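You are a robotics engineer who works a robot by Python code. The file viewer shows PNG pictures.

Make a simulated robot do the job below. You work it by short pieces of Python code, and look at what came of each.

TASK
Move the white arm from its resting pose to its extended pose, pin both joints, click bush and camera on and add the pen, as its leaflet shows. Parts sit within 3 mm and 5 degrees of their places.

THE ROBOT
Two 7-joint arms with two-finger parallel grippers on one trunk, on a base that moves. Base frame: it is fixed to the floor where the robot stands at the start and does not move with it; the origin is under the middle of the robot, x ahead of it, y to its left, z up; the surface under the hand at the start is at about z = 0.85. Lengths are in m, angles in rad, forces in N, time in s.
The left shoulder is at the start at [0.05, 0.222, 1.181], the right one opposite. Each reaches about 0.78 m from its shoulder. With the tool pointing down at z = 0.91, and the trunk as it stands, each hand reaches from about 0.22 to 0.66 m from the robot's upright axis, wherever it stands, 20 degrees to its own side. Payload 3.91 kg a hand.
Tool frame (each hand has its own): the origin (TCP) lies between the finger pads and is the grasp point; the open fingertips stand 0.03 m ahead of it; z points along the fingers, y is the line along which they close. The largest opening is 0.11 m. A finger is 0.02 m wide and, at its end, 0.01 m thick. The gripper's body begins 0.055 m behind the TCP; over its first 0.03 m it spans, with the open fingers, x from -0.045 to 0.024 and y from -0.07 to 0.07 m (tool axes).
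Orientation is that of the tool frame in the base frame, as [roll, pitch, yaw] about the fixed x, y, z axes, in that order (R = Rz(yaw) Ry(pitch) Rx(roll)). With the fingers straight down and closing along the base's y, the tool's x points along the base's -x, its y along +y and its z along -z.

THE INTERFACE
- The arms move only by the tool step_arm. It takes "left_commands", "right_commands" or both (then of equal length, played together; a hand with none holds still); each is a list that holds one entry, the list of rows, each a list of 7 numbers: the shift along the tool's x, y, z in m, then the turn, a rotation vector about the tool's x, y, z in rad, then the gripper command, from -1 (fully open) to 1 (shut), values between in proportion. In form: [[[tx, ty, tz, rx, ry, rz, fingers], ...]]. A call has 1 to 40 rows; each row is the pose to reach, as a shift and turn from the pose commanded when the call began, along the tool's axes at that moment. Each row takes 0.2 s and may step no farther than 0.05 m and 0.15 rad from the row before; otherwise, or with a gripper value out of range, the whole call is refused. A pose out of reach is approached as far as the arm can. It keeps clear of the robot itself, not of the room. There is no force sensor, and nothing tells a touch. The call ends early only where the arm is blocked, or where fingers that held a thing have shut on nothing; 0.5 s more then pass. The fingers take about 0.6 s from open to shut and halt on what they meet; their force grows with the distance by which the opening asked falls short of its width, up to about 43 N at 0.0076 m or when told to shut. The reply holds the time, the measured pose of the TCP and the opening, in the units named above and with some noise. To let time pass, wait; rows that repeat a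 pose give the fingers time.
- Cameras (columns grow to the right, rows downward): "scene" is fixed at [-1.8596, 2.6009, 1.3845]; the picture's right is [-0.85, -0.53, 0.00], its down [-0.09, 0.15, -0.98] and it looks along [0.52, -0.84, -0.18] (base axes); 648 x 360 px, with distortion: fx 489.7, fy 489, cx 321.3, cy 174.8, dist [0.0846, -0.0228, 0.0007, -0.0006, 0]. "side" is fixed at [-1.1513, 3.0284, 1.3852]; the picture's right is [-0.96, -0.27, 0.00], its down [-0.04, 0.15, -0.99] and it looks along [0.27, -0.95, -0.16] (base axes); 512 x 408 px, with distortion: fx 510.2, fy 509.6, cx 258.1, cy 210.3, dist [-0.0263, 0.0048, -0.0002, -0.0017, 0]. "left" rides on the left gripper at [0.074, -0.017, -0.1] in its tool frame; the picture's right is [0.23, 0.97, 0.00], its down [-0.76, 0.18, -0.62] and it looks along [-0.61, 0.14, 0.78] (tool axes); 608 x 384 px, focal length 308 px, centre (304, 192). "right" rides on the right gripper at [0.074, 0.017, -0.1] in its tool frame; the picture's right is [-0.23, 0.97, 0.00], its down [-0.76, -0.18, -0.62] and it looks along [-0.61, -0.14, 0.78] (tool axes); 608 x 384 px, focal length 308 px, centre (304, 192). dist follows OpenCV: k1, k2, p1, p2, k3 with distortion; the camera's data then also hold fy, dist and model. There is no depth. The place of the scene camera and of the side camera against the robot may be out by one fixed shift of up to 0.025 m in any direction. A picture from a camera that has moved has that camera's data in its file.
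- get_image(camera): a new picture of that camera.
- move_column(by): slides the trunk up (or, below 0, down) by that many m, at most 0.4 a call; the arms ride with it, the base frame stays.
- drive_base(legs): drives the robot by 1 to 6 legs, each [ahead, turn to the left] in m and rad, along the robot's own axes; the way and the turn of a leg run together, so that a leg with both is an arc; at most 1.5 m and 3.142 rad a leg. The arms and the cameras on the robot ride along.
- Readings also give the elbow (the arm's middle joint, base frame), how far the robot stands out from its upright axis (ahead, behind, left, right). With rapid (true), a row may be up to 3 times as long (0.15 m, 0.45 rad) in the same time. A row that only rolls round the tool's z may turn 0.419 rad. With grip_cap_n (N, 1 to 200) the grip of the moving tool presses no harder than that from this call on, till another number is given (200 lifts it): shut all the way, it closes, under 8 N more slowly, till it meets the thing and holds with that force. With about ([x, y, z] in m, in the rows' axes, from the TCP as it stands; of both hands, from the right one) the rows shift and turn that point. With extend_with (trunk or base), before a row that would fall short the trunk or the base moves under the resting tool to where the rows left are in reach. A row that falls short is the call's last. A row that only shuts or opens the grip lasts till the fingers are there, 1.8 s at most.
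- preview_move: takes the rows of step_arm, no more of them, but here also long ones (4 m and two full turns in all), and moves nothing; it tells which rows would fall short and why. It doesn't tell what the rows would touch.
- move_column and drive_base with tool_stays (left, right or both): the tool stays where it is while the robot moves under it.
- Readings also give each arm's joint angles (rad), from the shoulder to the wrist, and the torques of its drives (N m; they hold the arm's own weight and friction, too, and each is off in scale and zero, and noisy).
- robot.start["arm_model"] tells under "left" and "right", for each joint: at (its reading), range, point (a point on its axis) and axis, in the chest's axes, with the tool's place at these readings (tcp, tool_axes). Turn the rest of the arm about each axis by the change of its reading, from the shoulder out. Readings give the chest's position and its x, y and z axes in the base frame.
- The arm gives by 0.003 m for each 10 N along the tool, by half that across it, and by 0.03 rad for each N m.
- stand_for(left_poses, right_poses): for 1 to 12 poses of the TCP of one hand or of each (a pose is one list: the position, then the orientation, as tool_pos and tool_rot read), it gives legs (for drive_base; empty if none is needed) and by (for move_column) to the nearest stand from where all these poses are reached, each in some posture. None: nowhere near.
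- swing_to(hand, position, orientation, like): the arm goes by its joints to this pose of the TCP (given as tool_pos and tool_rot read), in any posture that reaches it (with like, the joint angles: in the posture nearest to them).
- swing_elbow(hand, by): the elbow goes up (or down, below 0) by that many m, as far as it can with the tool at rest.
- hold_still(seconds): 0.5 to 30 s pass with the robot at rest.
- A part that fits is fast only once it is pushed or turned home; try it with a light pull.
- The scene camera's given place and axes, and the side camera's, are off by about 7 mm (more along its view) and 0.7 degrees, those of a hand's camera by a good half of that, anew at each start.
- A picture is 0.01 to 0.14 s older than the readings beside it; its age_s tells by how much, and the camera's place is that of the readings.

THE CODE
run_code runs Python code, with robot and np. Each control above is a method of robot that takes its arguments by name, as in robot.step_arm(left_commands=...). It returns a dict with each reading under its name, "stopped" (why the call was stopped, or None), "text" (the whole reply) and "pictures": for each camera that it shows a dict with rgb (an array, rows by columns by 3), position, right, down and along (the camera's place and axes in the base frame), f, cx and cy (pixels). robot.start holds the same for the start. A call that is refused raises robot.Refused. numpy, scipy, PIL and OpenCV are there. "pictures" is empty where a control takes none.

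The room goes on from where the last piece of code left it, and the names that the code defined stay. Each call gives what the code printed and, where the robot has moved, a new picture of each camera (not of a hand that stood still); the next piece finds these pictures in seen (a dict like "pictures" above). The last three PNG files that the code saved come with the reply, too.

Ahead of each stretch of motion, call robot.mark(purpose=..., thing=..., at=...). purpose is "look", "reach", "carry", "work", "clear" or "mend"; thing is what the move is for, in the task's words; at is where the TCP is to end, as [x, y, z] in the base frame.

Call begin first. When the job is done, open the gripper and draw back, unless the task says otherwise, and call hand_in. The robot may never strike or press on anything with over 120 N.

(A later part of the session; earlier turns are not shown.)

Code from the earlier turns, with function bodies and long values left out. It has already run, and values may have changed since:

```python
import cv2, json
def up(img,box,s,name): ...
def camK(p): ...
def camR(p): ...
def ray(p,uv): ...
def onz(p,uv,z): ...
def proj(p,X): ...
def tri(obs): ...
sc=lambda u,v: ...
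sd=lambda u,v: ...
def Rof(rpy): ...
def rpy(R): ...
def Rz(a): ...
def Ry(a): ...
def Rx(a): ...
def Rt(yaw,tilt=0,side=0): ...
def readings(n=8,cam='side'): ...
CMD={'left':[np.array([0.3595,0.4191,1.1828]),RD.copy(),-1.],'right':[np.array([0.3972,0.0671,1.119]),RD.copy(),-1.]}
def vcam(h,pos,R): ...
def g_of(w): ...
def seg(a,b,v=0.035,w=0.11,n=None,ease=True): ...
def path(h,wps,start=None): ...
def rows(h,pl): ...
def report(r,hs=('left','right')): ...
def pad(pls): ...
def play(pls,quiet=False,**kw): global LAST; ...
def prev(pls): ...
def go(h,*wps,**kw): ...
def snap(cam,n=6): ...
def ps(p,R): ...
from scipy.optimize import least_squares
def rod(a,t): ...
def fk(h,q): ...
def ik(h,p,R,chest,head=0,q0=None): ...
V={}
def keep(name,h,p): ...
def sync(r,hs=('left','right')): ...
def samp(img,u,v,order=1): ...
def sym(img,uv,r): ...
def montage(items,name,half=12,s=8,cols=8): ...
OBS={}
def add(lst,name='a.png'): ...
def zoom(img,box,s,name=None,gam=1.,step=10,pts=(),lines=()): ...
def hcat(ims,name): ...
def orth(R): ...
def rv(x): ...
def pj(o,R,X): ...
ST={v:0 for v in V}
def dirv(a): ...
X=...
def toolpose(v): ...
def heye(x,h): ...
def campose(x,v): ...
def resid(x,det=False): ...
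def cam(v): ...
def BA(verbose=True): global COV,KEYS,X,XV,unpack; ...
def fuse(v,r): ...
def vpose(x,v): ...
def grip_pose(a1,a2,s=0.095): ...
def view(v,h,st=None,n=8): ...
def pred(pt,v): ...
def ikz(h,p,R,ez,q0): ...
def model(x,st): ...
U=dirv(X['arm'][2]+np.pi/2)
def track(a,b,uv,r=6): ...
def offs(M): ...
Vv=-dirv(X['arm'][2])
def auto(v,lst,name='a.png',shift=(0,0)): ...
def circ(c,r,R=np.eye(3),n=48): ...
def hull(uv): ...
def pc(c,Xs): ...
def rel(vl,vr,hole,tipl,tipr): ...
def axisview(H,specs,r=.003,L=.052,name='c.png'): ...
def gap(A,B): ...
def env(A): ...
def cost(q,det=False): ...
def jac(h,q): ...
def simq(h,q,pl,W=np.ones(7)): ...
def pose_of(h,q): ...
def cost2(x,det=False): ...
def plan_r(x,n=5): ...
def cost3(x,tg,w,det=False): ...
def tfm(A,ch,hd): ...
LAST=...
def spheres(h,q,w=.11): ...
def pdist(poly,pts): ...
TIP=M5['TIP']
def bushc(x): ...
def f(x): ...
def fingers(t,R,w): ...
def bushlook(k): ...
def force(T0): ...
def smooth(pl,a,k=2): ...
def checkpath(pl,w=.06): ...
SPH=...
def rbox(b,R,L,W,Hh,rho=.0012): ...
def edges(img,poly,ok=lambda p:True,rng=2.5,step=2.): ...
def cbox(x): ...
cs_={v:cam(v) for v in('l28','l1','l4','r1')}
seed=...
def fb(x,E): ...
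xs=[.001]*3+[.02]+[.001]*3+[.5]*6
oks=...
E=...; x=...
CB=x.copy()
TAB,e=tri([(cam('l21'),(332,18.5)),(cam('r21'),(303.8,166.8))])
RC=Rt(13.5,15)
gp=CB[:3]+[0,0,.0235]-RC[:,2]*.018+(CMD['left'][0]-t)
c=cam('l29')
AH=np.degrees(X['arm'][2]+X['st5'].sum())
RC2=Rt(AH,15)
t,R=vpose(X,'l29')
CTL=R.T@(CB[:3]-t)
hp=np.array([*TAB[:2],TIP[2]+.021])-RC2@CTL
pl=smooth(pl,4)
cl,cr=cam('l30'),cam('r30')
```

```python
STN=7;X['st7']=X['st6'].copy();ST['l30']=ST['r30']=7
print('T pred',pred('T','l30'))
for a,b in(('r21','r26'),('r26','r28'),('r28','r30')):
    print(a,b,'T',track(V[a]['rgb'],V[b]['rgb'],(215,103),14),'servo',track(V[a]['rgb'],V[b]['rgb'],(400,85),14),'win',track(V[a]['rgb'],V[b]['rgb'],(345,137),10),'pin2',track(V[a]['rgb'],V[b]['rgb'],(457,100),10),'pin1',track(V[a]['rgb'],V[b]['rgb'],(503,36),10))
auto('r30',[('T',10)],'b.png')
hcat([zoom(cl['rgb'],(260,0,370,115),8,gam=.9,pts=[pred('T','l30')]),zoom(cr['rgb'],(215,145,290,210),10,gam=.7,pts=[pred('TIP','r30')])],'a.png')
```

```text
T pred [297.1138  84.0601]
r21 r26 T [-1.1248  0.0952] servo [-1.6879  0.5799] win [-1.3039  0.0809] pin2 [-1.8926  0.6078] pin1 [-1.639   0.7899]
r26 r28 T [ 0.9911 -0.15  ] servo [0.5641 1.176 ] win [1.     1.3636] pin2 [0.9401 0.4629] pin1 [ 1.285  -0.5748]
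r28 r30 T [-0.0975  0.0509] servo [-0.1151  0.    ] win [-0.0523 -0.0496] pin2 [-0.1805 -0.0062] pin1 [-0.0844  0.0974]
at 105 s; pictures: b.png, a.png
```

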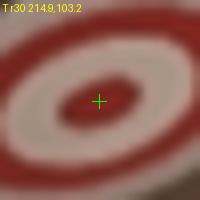

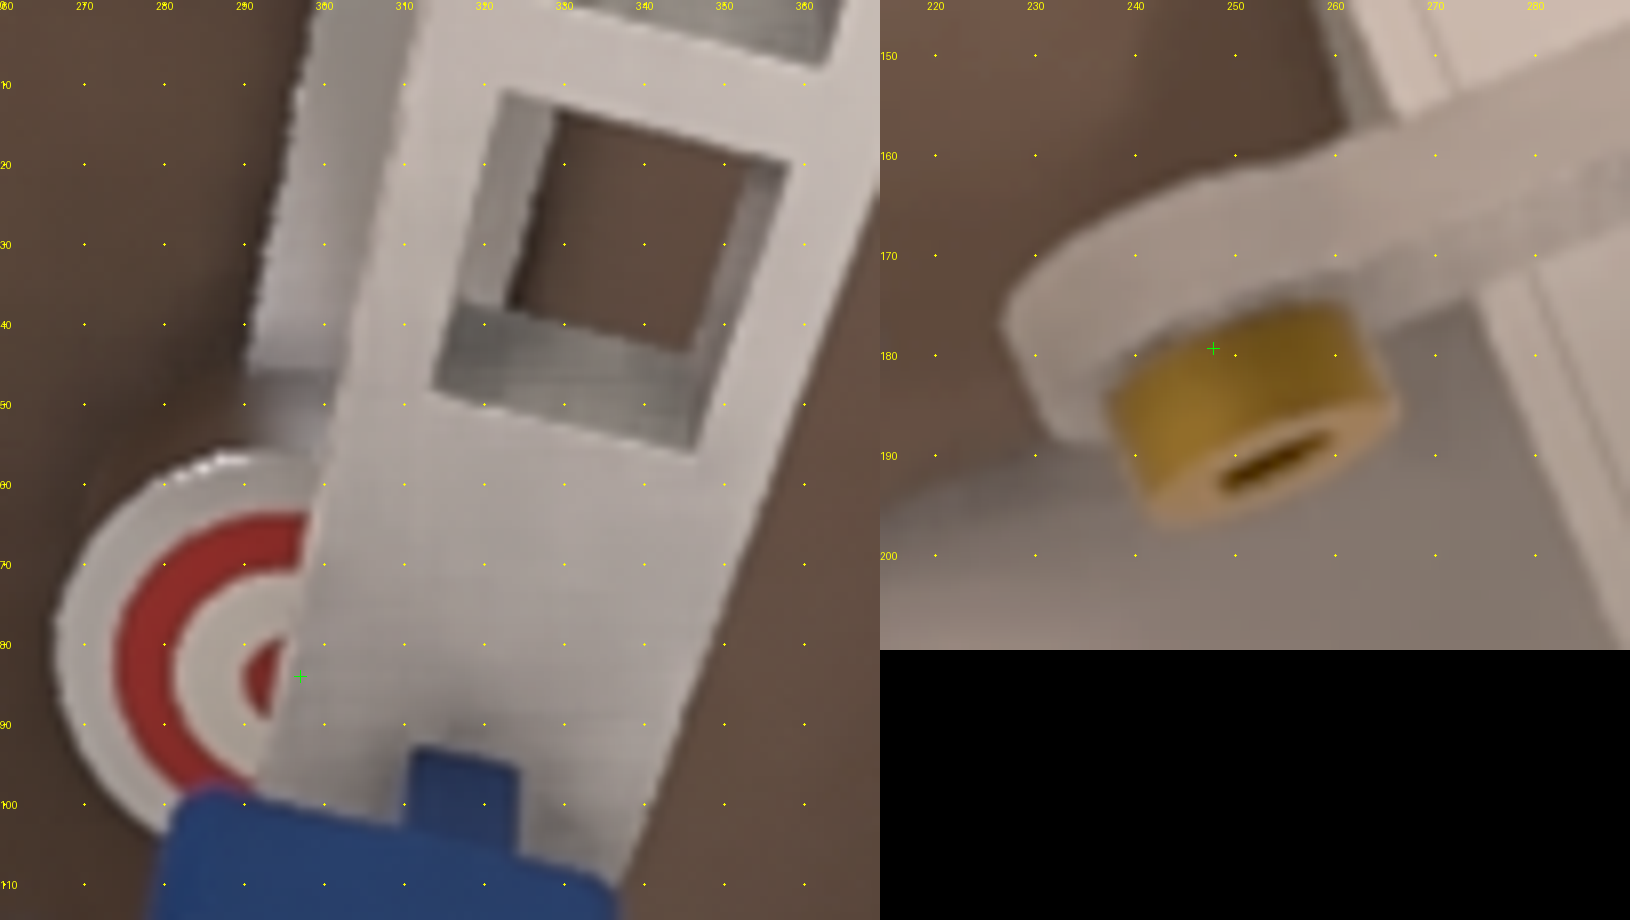

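```python
Tm=model(X,7)['T']
def fitrings(v,c0,radii,ok=lambda p:True,free=False,rng=2.5):
    c=cam(v);x=np.r_[c0[:2],radii]
    for it in range(3):
        E=[edges(c['rgb'],pc(c,circ([x[0],x[1],c0[2]],r_)),ok,rng,1.5) for r_ in x[2:]]
        s=least_squares(lambda y:np.concatenate([pdist(pc(c,circ([y[0],y[1],c0[2]],r_,n=96)),e) for r_,e in zip(y[2:],E) if len(e)]+[(y[2:]-radii)*(1 if free else 1e5)]),x,x_scale=.001,loss='soft_l1',f_scale=.3);x=s.x
    return x,pc(c,[x[0],x[1],c0[2]])
xr,uv=fitrings('r3',Tm,[.004,.0112,.017],free=True,rng=2);print(xr,uv);TR=xr[2:]
xl,uv=fitrings('l30',Tm+[-.001,-.0005,0],TR,ok=lambda p:p[0]<295.5-(p[1]-64)*.2 and p[1]<96);print(xl,uv)
OBS[('T','l30')]=uv;OBS[('fb1','l30')]=np.array([313.2,48.3]);OBS[('fb2','l30')]=np.array([346.5,56.4])
OBS[('E','r30')]=OBS[('E','r20')]+track(V['r20']['rgb'],V['r30']['rgb'],(404,108),8)
BA(('st7','vl30','vr30'));M7=model(X,7);offs(M7);cl,cr=cam('l30'),cam('r30')
AH=np.degrees(X['arm'][2]+X['st7'].sum());u2=dirv(np.radians(AH));n2=np.cross([0,0,1],u2)
def tabm(x): return rbox([x[0],x[1],x[2]],Rz(AH),x[3],x[3],x[4],.0005)
x=np.r_[M7['TIP']-u2*.055,.007,.011]
okl=lambda p:p[1]<100+(p[0]-310)*.2
def fitsil(fn,x,specs,prior,xs,its=3):
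    for it in range(its):
        E=[edges(c['rgb'],hull(pc(c,fn(x))),ok,2.5,1.) for c,ok in specs]
        def f(d):
            y=x+d*xs;return np.concatenate([pdist(hull(pc(c,fn(y))),e)/.5 for (c,_),e in zip(specs,E)]+[prior(y)])
        def J(d):
            f0=f(d);return np.array([(f(d+np.eye(len(d))[i]*.02)-f0)/.02 for i in range(len(d))]).T
        s=least_squares(f,np.zeros(len(x)),jac=J,loss='soft_l1',max_nfev=25);x=x+s.x*xs
    return x,E,np.sqrt(np.mean(s.fun**2))*.5
xt,Et,rms=fitsil(tabm,x,[(cl,okl),(cr,lambda p:True)],lambda y:(y[2:]-[M7['TIP'][2],.007,.011])/.001,np.full(5,.001));print('tab',xt,rms,(xt[:3]-M7['TIP'])@u2,(xt[:3]-M7['TIP'])@n2)
t,R=vpose(X,'l30')
def camm(x): return rbox(x[:3],Rz(AH)@rv(x[3:6]),*x[6:9])
x=np.r_[t+R@CTL,0,0,-.02,.0225,.0265,.036]
okl2=lambda p:(p[1]<113 and p[0]<307) or (p[0]>327 and p[1]<130) or (p[1]>184.5 and (269<p[0]<276 or 308<p[0]<325))
okr2=lambda p:(p[0]<304 and p[1]<192) or (p[1]<175) or (209<p[1] and p[0]<315)
xc,Ec,rms=fitsil(camm,x,[(cl,okl2),(cr,okr2)],lambda y:np.r_[(y[6:]-[.0225,.0265,.036])/.0003,y[3:6]/.05],np.array([.001]*3+[.02]*3+[.001]*3));print('cam',xc,rms)
d=xc[:3]-xt[:3];print('along,side,up mm',d@u2*1e3,d@n2*1e3,d[2]*1e3,'angles',np.degrees(xc[3:6]))
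hcat([zoom(cl['rgb'],(255,80,355,205),8,gam=.6,lines=[hull(pc(cl,tabm(xt))),hull(pc(cl,camm(xc)))]),zoom(cr['rgb'],(280,150,335,220),14,gam=.7,lines=[hull(pc(cr,tabm(xt))),hull(pc(cr,camm(xc)))])],'a.png')
```

```text
[ 0.645  -0.1153  0.0054  0.0134  0.0195] [103.9016 108.7986]
[ 0.6448 -0.1163  0.0054  0.0134  0.0195] [296.5613  84.9549]
cost 116.4 dof 262
st7 [ 0.0215 -0.0012] +- [0.0043 0.0121]
vr30 [ 0.0006 -0.0003  0.0002 -0.0004 -0.0005 -0.0004] +- [0.0006 0.0005 0.0004 0.0014 0.0014 0.0014]
vl30 [ 0.      0.0006 -0.0006 -0.     -0.0001  0.0001] +- [0.0004 0.0005 0.0007 0.0014 0.0014 0.0015]
{'lefte': [0.4, 0.2, -0.9, -0.2], 'righte': [-0.7, -0.1, 0.6, -0.1], ('Sh', 'r4'): [0.2, -0.8]}
off mm: H1-B1 1.07 H2-B2 0.06 E 4.46 TIP 8.15
tab [ 0.6401 -0.06    0.9586  0.0071  0.011 ] 0.15681034646590486 -0.05508507244395596 8.408277381372387e-05
cam [ 0.6348 -0.0614  0.9781 -0.0196 -0.0127 -0.0328  0.0231  0.0269  0.0361] 0.4228923206606707
along,side,up mm 0.15498604232892388 -5.521618122035042 19.50665431531151 angles [-1.1227 -0.7257 -1.8781]
at 105 s; pictures: a.png
```

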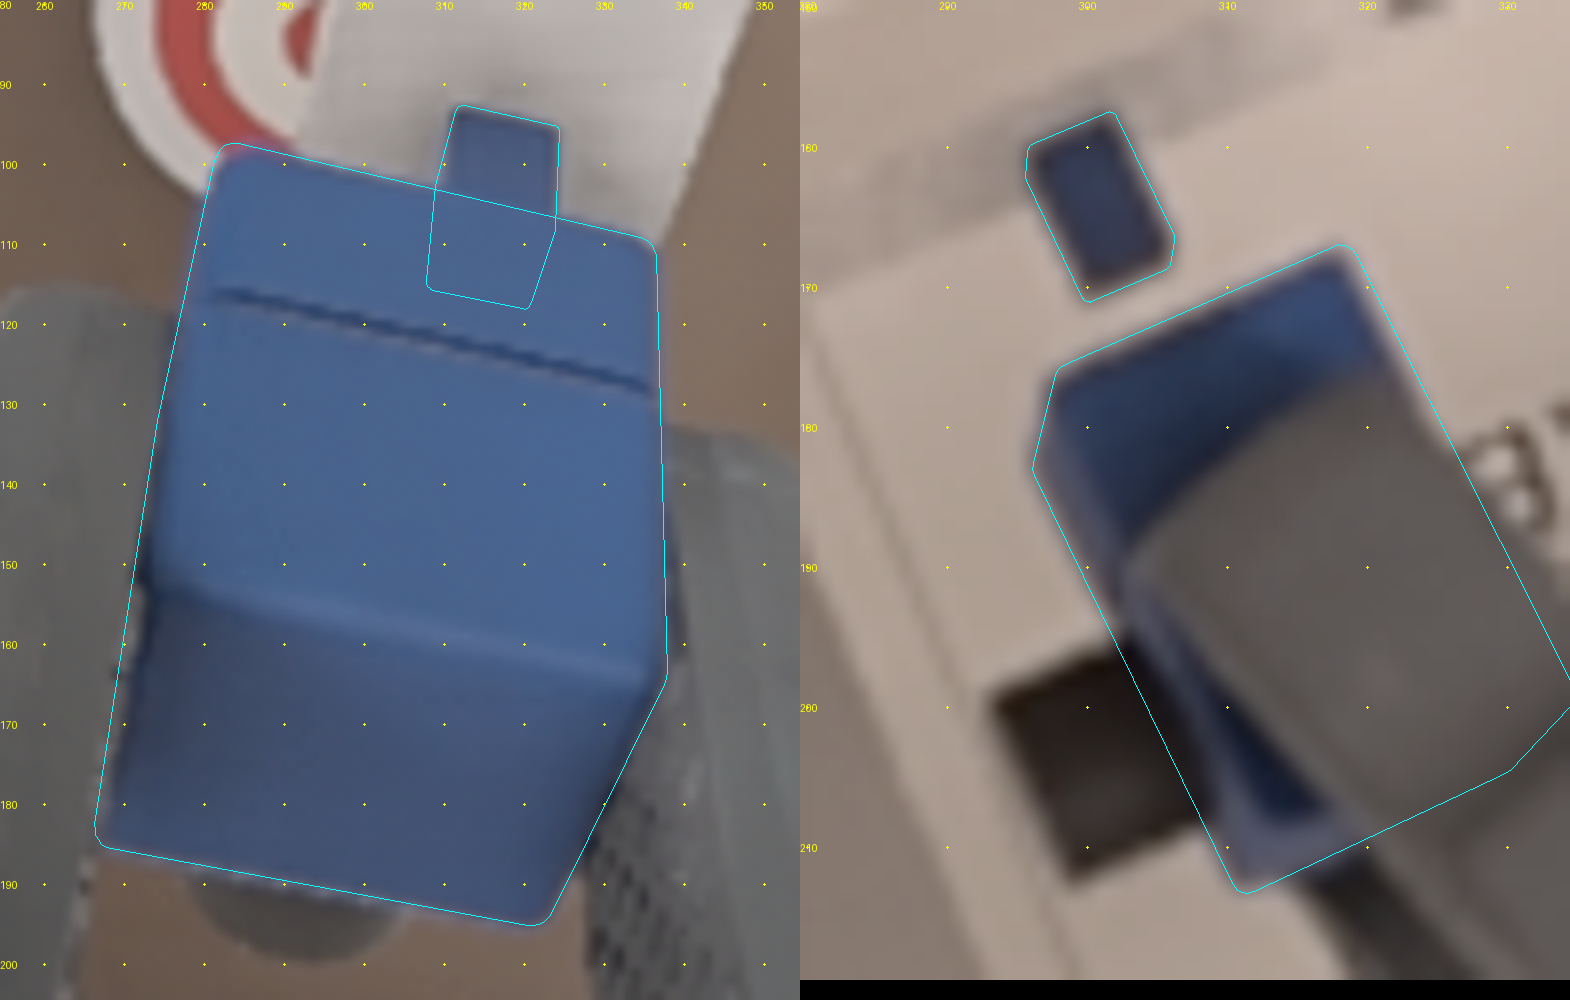

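```python
t,R=vpose(X,'l30');CTL=R.T@(xc[:3]-t);CRL=R.T@Rz(AH)@rv(xc[3:6])
dR=Rz(AH)@rv(-xc[3:6]*.8)@Rz(AH).T
p0,R0=CMD['left'][0],CMD['left'][1];b0=p0+R0@CTL;b1=b0-[d[0],d[1],d[2]-.0135];R1=orth(dR@R0);p1=b1-R1@CTL
robot.mark(purpose='work',thing='camera onto its peg',at=(p1-[0,0,.0135]).tolist())
go('left',dict(p=p1,R=R1,n=4))
def camlook(k,dz):
    global xt,xc,cl,cr
    view('l'+k,'left');view('r'+k,'right');cl,cr=cam('l'+k),cam('r'+k)
    print('part in grip',track(V['l30']['rgb'],cl['rgb'],(305,145),24))
    hcat([zoom(cl['rgb'],(260,10,370,135),8,gam=.7,pts=[pred(p,'l'+k) for p in('T','fb1','fb2')]),zoom(cr['rgb'],(275,135,335,205),14,gam=.7)],'a.png')
camlook('31',0)
```

```text
left pos [0.6392, -0.0559, 1.0141] err mm [ 0.9  0.9 -1.1] rot err deg [ 0.13 -0.17 -0.03] w 0.027
   q [1.438, 0.407, -1.312, 1.452, 1.435, -1.506, -0.115] tq [14.57, 0.67, 5.62, 0.74, 0.19, 0.34, -0.04] elbow [0.5084, 0.2503, 1.1463]
  stopped: None t 105.8 chest [0.1205, 0.0015, 1.1797]
l31 fuse (array([-1.5,  1.6,  1.2]), array([-2.8, -0.1, -1. ])) [ 0.6384 -0.0551  1.0147]
r31 fuse (array([-1.2,  0.5, -0.3]), array([-0.8,  0.8,  1.5])) [ 0.4754 -0.1304  1.0209]
part in grip [-0.2249  0.    ]
at 106 s; pictures: scene, left, side, a.png
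```

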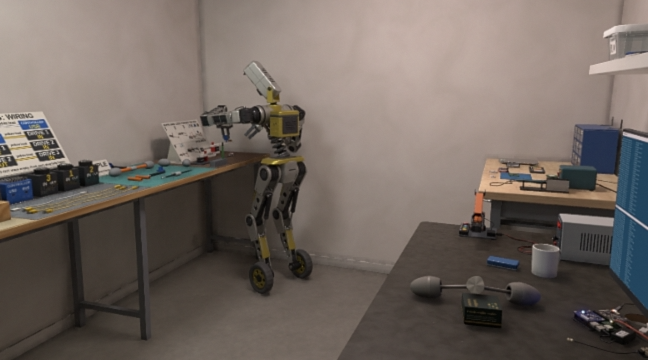

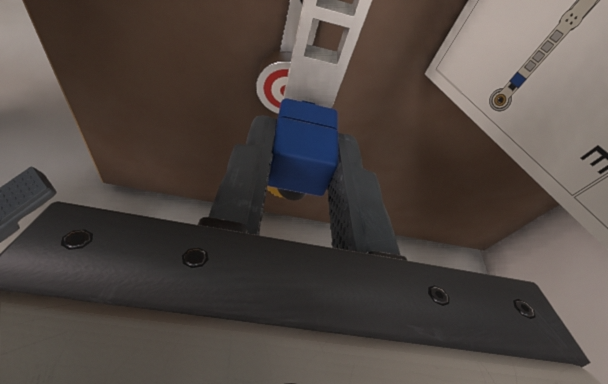

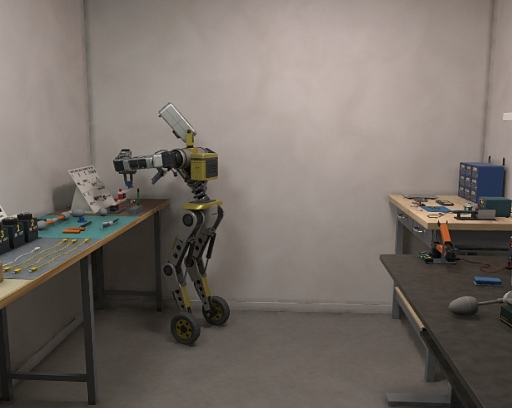

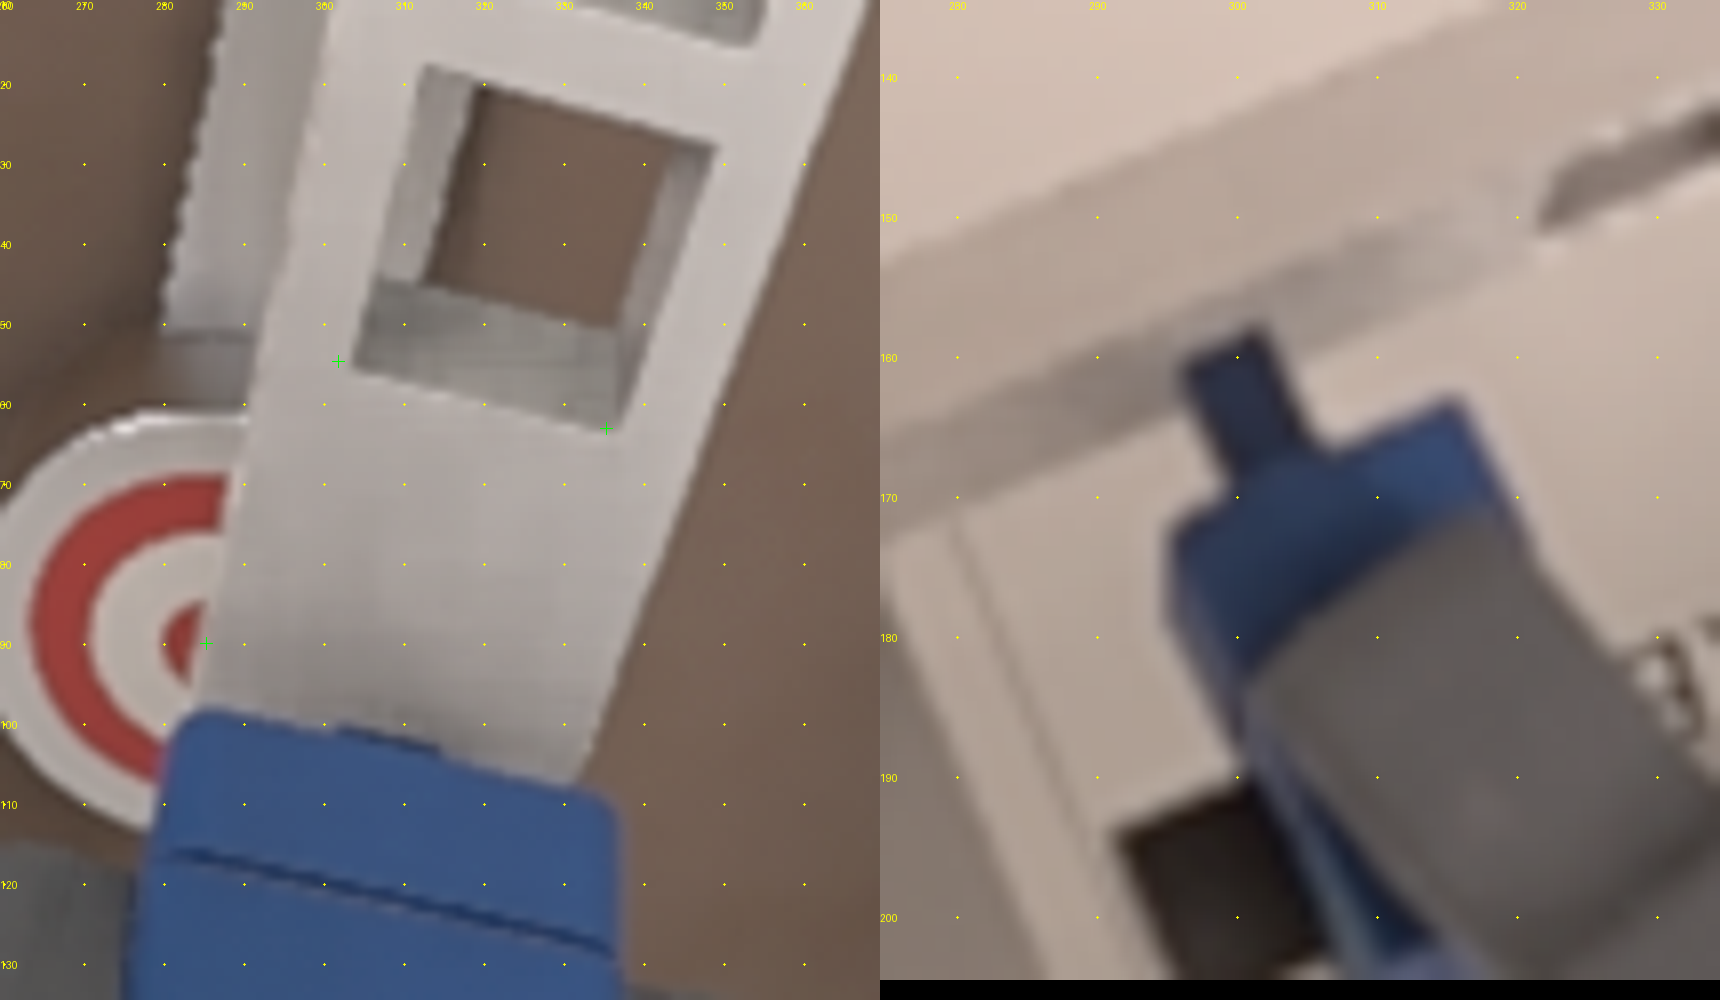

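```python
OBS[('fb1','l31')]=np.array([303.1,55.6]);OBS[('fb2','l31')]=np.array([337.2,63.7])
OBS[('T','l31')]=fitrings('l31',Tm,TR,ok=lambda p:p[0]<285.5-(p[1]-69)*.2 and p[1]<96)[1]
auto('r31',[('T',10)],'b.png');OBS[('E','r31')]=OBS[('E','r20')]+track(V['r20']['rgb'],V['r31']['rgb'],(404,108),8)
BA(('st7','vl31','vr31'));M7=model(X,7)
xt,Et,rms=fitsil(tabm,xt,[(cam('l30'),okl),(cam('r30'),lambda p:True),(cam('r31'),lambda p:p[1]<165)],lambda y:(y[2:]-[M7['TIP'][2],.007,.011])/.001,np.full(5,.001));print('tab',xt,rms)
cl,cr=cam('l31'),cam('r31');t,R=vpose(X,'l31')
x=np.r_[t+R@CTL,cv2.Rodrigues(Rz(AH).T@R@CRL)[0].ravel(),xc[6:]];d=x[:3]-xt[:3];print('by pose: along,side,up',d@u2*1e3,d@n2*1e3,d[2]*1e3,np.degrees(x[3:6]))
okr3=lambda p:(p[0]<301 and 172<p[1]<187) or (p[1]<170 and p[0]>309) or (204<p[1] and p[0]<312)
xc2,Ec,rms=fitsil(camm,x,[(cl,lambda p:okl2(p) and not(299<p[0]<317 and p[1]<113)),(cr,okr3)],lambda y:np.r_[(y[6:]-xc[6:])/.0002,(y[3:6]-x[3:6])/.02],np.array([.001]*3+[.02]*3+[.001]*3))
d=xc2[:3]-xt[:3];print('fit: along,side,up mm',d@u2*1e3,d@n2*1e3,d[2]*1e3,'angles',np.degrees(xc2[3:6]),rms)
hcat([zoom(cl['rgb'],(255,80,355,205),8,gam=.6,lines=[hull(pc(cl,tabm(xt))),hull(pc(cl,camm(xc2)))]),zoom(cr['rgb'],(280,150,335,220),14,gam=.7,lines=[hull(pc(cr,tabm(xt))),hull(pc(cr,camm(xc2)))])],'a.png')
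```

```text
cost 120.4 dof 272
st7 [0.02   0.0031] +- [0.0031 0.0088]
vl31 [-0.0006 -0.0001 -0.0003 -0.0002  0.0004 -0.0004] +- [0.0004 0.0004 0.0006 0.0013 0.0014 0.0014]
vr31 [ 0.0003 -0.0002  0.0002 -0.0004 -0.0004 -0.0001] +- [0.0005 0.0004 0.0004 0.0013 0.0014 0.0014]
{'lefte': [0.4, 0.2, -0.9, -0.2], 'righte': [-0.7, -0.1, 0.6, -0.1], ('Sh', 'r4'): [0.2, -0.8]}
tab [ 0.6402 -0.0599  0.9587  0.007   0.011 ] 0.17023004579587533
by pose: along,side,up -0.8398367325271998 -0.9695383513905494 13.155817610049581 [-0.0704  0.0601 -0.4543]
fit: along,side,up mm -0.9160905452513356 -0.8334094350477981 13.18273838993289 angles [0.3266 0.3197 0.0747] 0.28093938222787734
at 106 s; pictures: b.png, a.png
```

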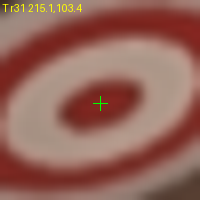

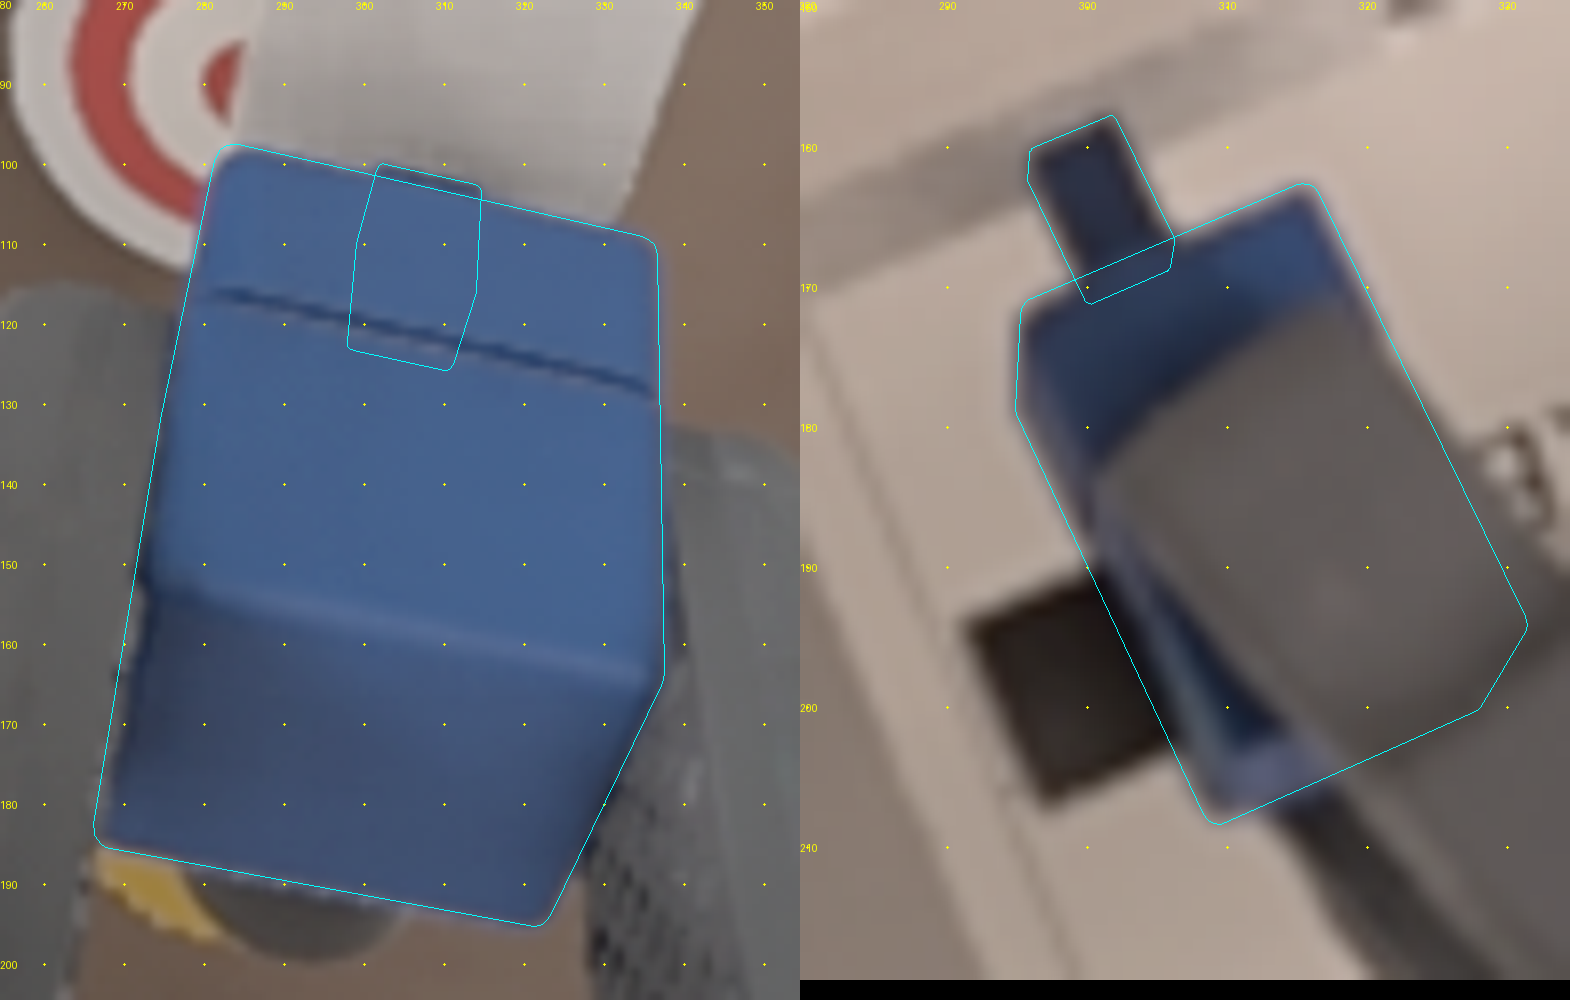

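```python
T0=np.array(LAST['left_joint torques'])
p=CMD['left'][0]+u2*.0009+n2*.0009
go('left',dict(p=p-[0,0,.0005],n=2),dict(p=p-[0,0,.008],n=5,ease=False));print('force',force(T0))
camlook('32',0);print('lens shift',track(V['r31']['rgb'],np.roll(cr['rgb'],(7,3),(0,1)),(294,200),8)-[3,7])
```

```text
left pos [0.6412, -0.0569, 1.0062] err mm [ 1.9  0.5 -1. ] rot err deg [ 0.   -0.14 -0.21] w 0.027
   q [1.424, 0.403, -1.316, 1.443, 1.422, -1.492, -0.124] tq [13.83, 0.86, 5.42, 1.08, 0.02, 0.43, 0.03] elbow [0.5089, 0.2441, 1.144]
  stopped: None t 107.5 chest [0.1204, 0.0014, 1.1797]
force [-0.4  0.2 -1. ]
l32 fuse (array([-2.5, -0.4,  0.5]), array([-0.6,  0.3,  0.8])) [ 0.6399 -0.0571  1.0065]
r32 fuse (array([-1.2,  0.4, -0.3]), array([-2. ,  0.6,  0.3])) [ 0.4753 -0.1304  1.021 ]
part in grip [0.0442 0.0528]
lens shift [-3.9555 -6.0704]
at 108 s; pictures: scene, left, side, a.png
```

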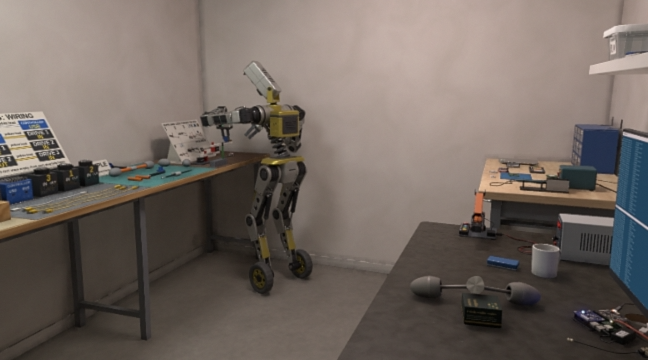

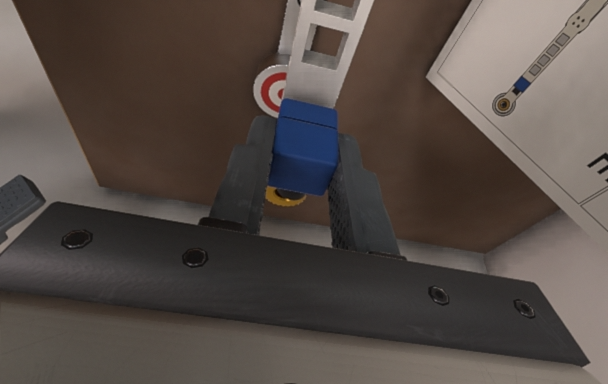

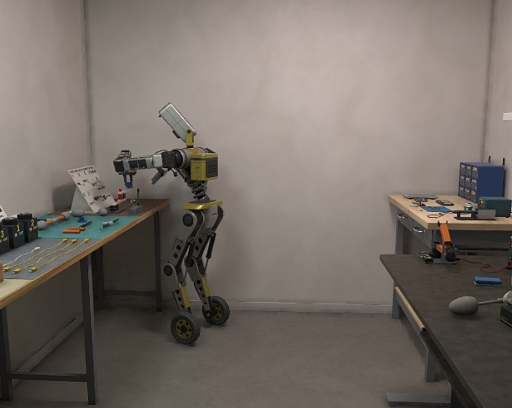

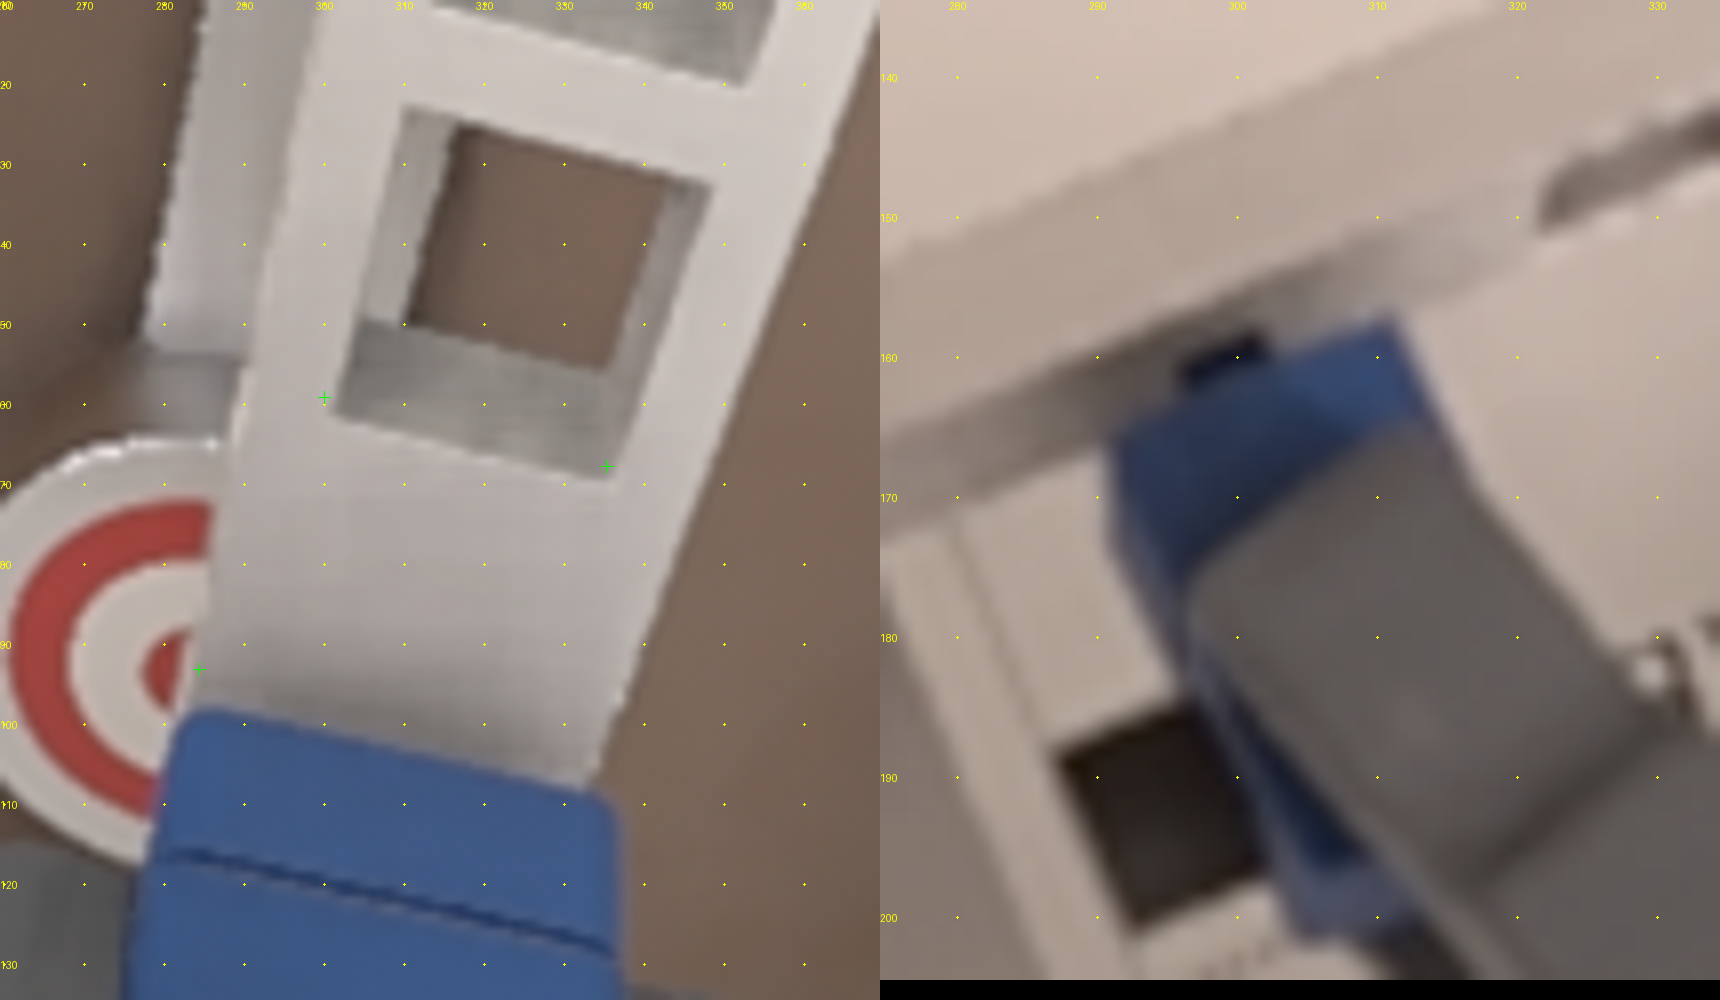

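```python
T0=np.array(LAST['left_joint torques']);p=CMD['left'][0].copy()
go('left',dict(p=[*p[:2],1.002],n=3,ease=False),dict(p=[*p[:2],.990],n=6,ease=False),dict(n=1));print('force',force(T0))
camlook('33',0);print('lens shift',track(V['r32']['rgb'],np.roll(cr['rgb'],(5,3),(0,1)),(290,194),8)-[3,5],'ref',track(V['r32']['rgb'],cr['rgb'],(252,186),12))
```

```text
left pos [0.6405, -0.056, 1.0004] err mm [ 1.2  1.4 10.4] rot err deg [-0.33  0.29 -0.17] w 0.027
   q [1.408, 0.403, -1.314, 1.433, 1.421, -1.484, -0.134] tq [6.33, -0.01, -0.45, 0.18, -0.55, 0.19, -0.14] elbow [0.5106, 0.2493, 1.1387]
  stopped: None t 109.6 chest [0.1197, 0.0023, 1.1799]
force [  1.9  -3.8 -17.6]
l33 fuse (array([-2.5,  0. ,  0.9]), array([ 1.3,  0.1, -0.2])) [ 0.6392 -0.056   1.0008]
r33 fuse (array([0.1, 0.3, 1.6]), array([-2.3, -1.2, -3.3])) [ 0.4751 -0.1316  1.0212]
part in grip [0.0266 0.0596]
lens shift [-2.9661 -5.8062] ref [-0.5959 -0.3661]
at 110 s; pictures: scene, left, side, a.png
```

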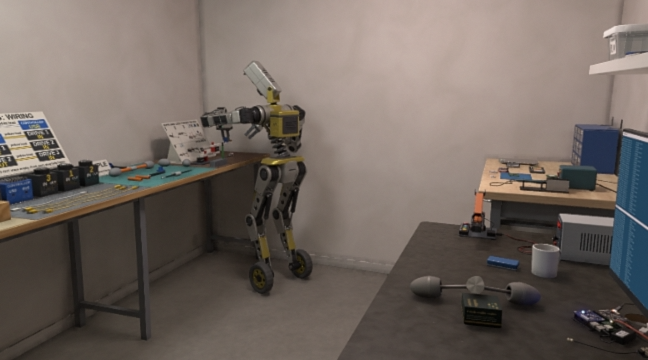

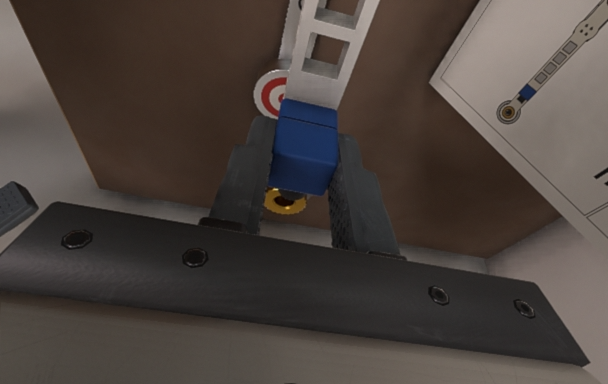

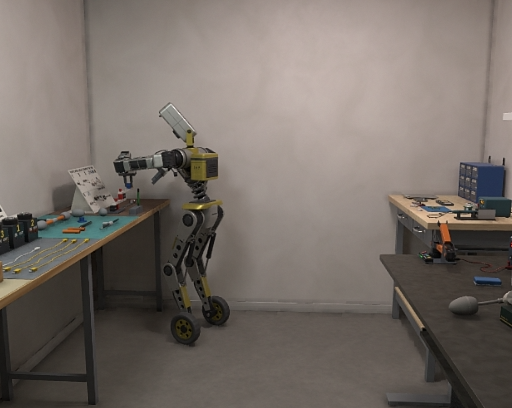

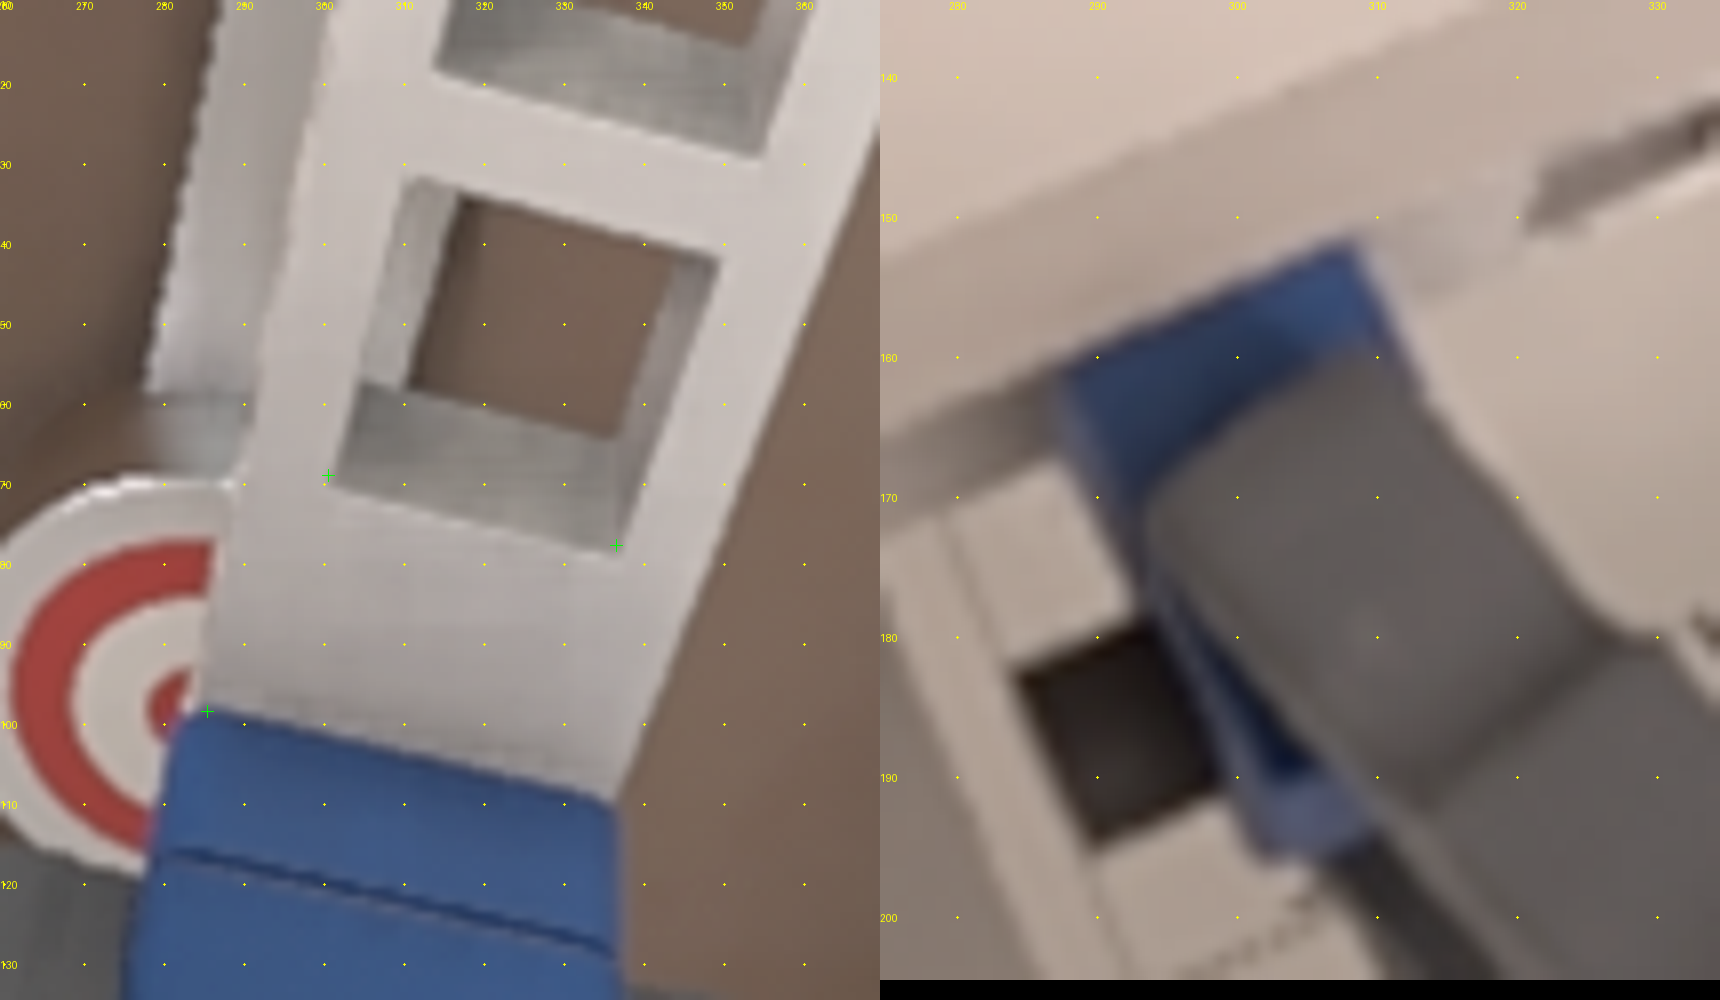

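```python
go('left',dict(p=[*p[:2],.9875],n=2));print('force',force(T0))
if not LAST['stopped']:
    robot.mark(purpose='work',thing='camera, light pull',at=[*p[:2].tolist(),1.003])
    go('left',dict(p=[*p[:2],1.0],n=5),dict(p=[*p[:2],1.0033],n=3));print('force',force(T0))
camlook('34',0);print('window shift',track(V['l33']['rgb'],cl['rgb'],(325,55),25))
```

```text
left pos [0.6402, -0.056, 1.0004] err mm [ 0.9  1.4 12.9] rot err deg [-0.33  0.29 -0.28] w 0.027
   q [1.408, 0.401, -1.314, 1.433, 1.419, -1.484, -0.134] tq [3.56, -0.97, -2.03, -0.35, -0.43, 0.2, -0.16] elbow [0.5106, 0.2493, 1.1387]
  stopped: None t 110.2 chest [0.1194, 0.0025, 1.1798]
force [  3.   -6.7 -23.9]
left pos [0.6408, -0.0559, 1.0004] err mm [ 1.5  1.5 -2.9] rot err deg [-0.28  0.3  -0.17] w 0.027
   q [1.408, 0.403, -1.312, 1.438, 1.417, -1.487, -0.129] tq [16.74, -0.92, 7.1, 1.07, -0.29, 0.8, -0.08] elbow [0.5106, 0.2493, 1.1387]
  stopped: None t 112.1 chest [0.1213, 0.0018, 1.1791]
force [ 1.9 -3.9  4.4]
l34 fuse (array([-2.7,  0.9,  1. ]), array([ 2.7, -1.2,  2.8])) [ 0.6395 -0.0554  1.0009]
r34 fuse (array([-0.6, -0. ,  2.1]), array([-1.6,  0.2, -0.4])) [ 0.4763 -0.1308  1.0216]
part in grip [-0.3141  0.0015]
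window shift [-0.2865 -0.1658]
at 112 s; pictures: scene, side, a.png
```

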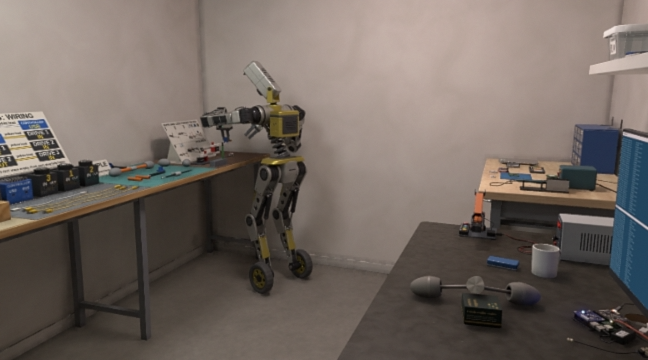

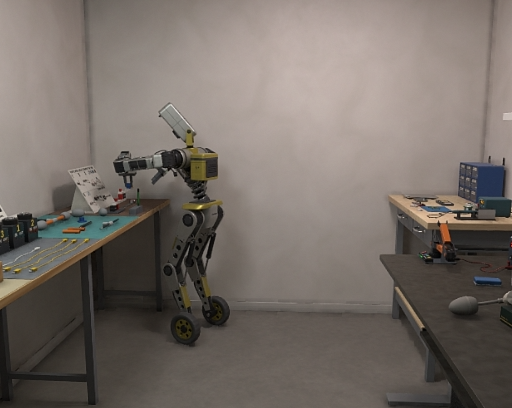

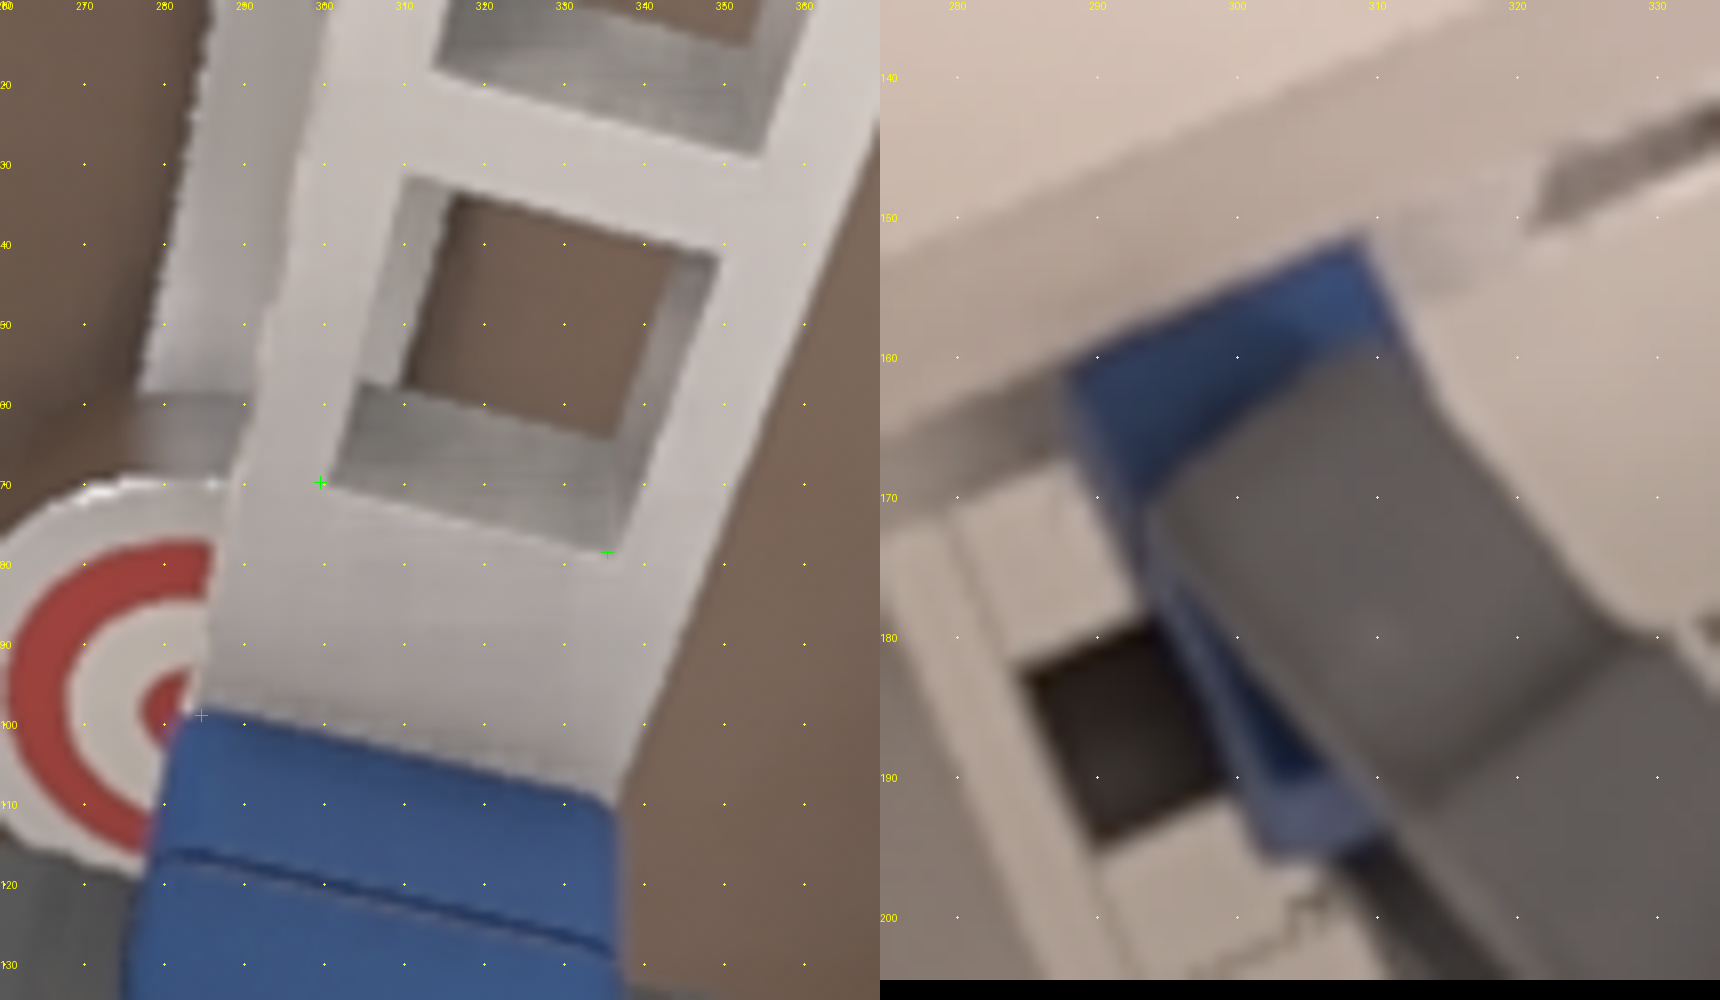

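```python
Sh=M7['Sh'];Q=rv([0,0,-.0215])
p=CMD['left'][0]+Vv*.001;p=Sh+Q@(p-Sh);p[2]=1.0028
R=orth(Q@rv(np.radians([-.25,.3,0]))@CMD['left'][1])
robot.mark(purpose='work',thing='white arm back over its target',at=p.tolist())
go('left',dict(p=p,R=R,n=6));print('force',force(T0))
STN=8;X['st8']=np.zeros(2)
camlook('35',0);print('window shift',track(V['l33']['rgb'],cl['rgb'],(335,75),10),track(V['l33']['rgb'],cl['rgb'],(303,68),6))
```

```text
left pos [0.6339, -0.0588, 1.003] err mm [ 1.7 -0.8  0.2] rot err deg [ 0.02 -0.21 -0.08] w 0.027
   q [1.408, 0.408, -1.309, 1.468, 1.419, -1.492, -0.127] tq [13.24, 0.85, 5.42, 0.61, 0.12, 0.38, -0.09] elbow [0.5087, 0.2516, 1.1382]
  stopped: None t 113.5 chest [0.121, 0.0015, 1.1792]
force [ 0.8 -0.5 -1.2]
l35 fuse (array([-1.4,  1.6,  1.5]), array([-3.5, -1. ,  0.4])) [ 0.6332 -0.058   1.0038]
r35 fuse (array([-0.6, -0.2,  2.2]), array([-1.3,  0.2, -0.6])) [ 0.476  -0.1312  1.0212]
part in grip [0.1378 0.0298]
window shift [ 0.45   -3.8259] [ 0.8643 -3.7299]
at 114 s; pictures: scene, left, side, a.png
```

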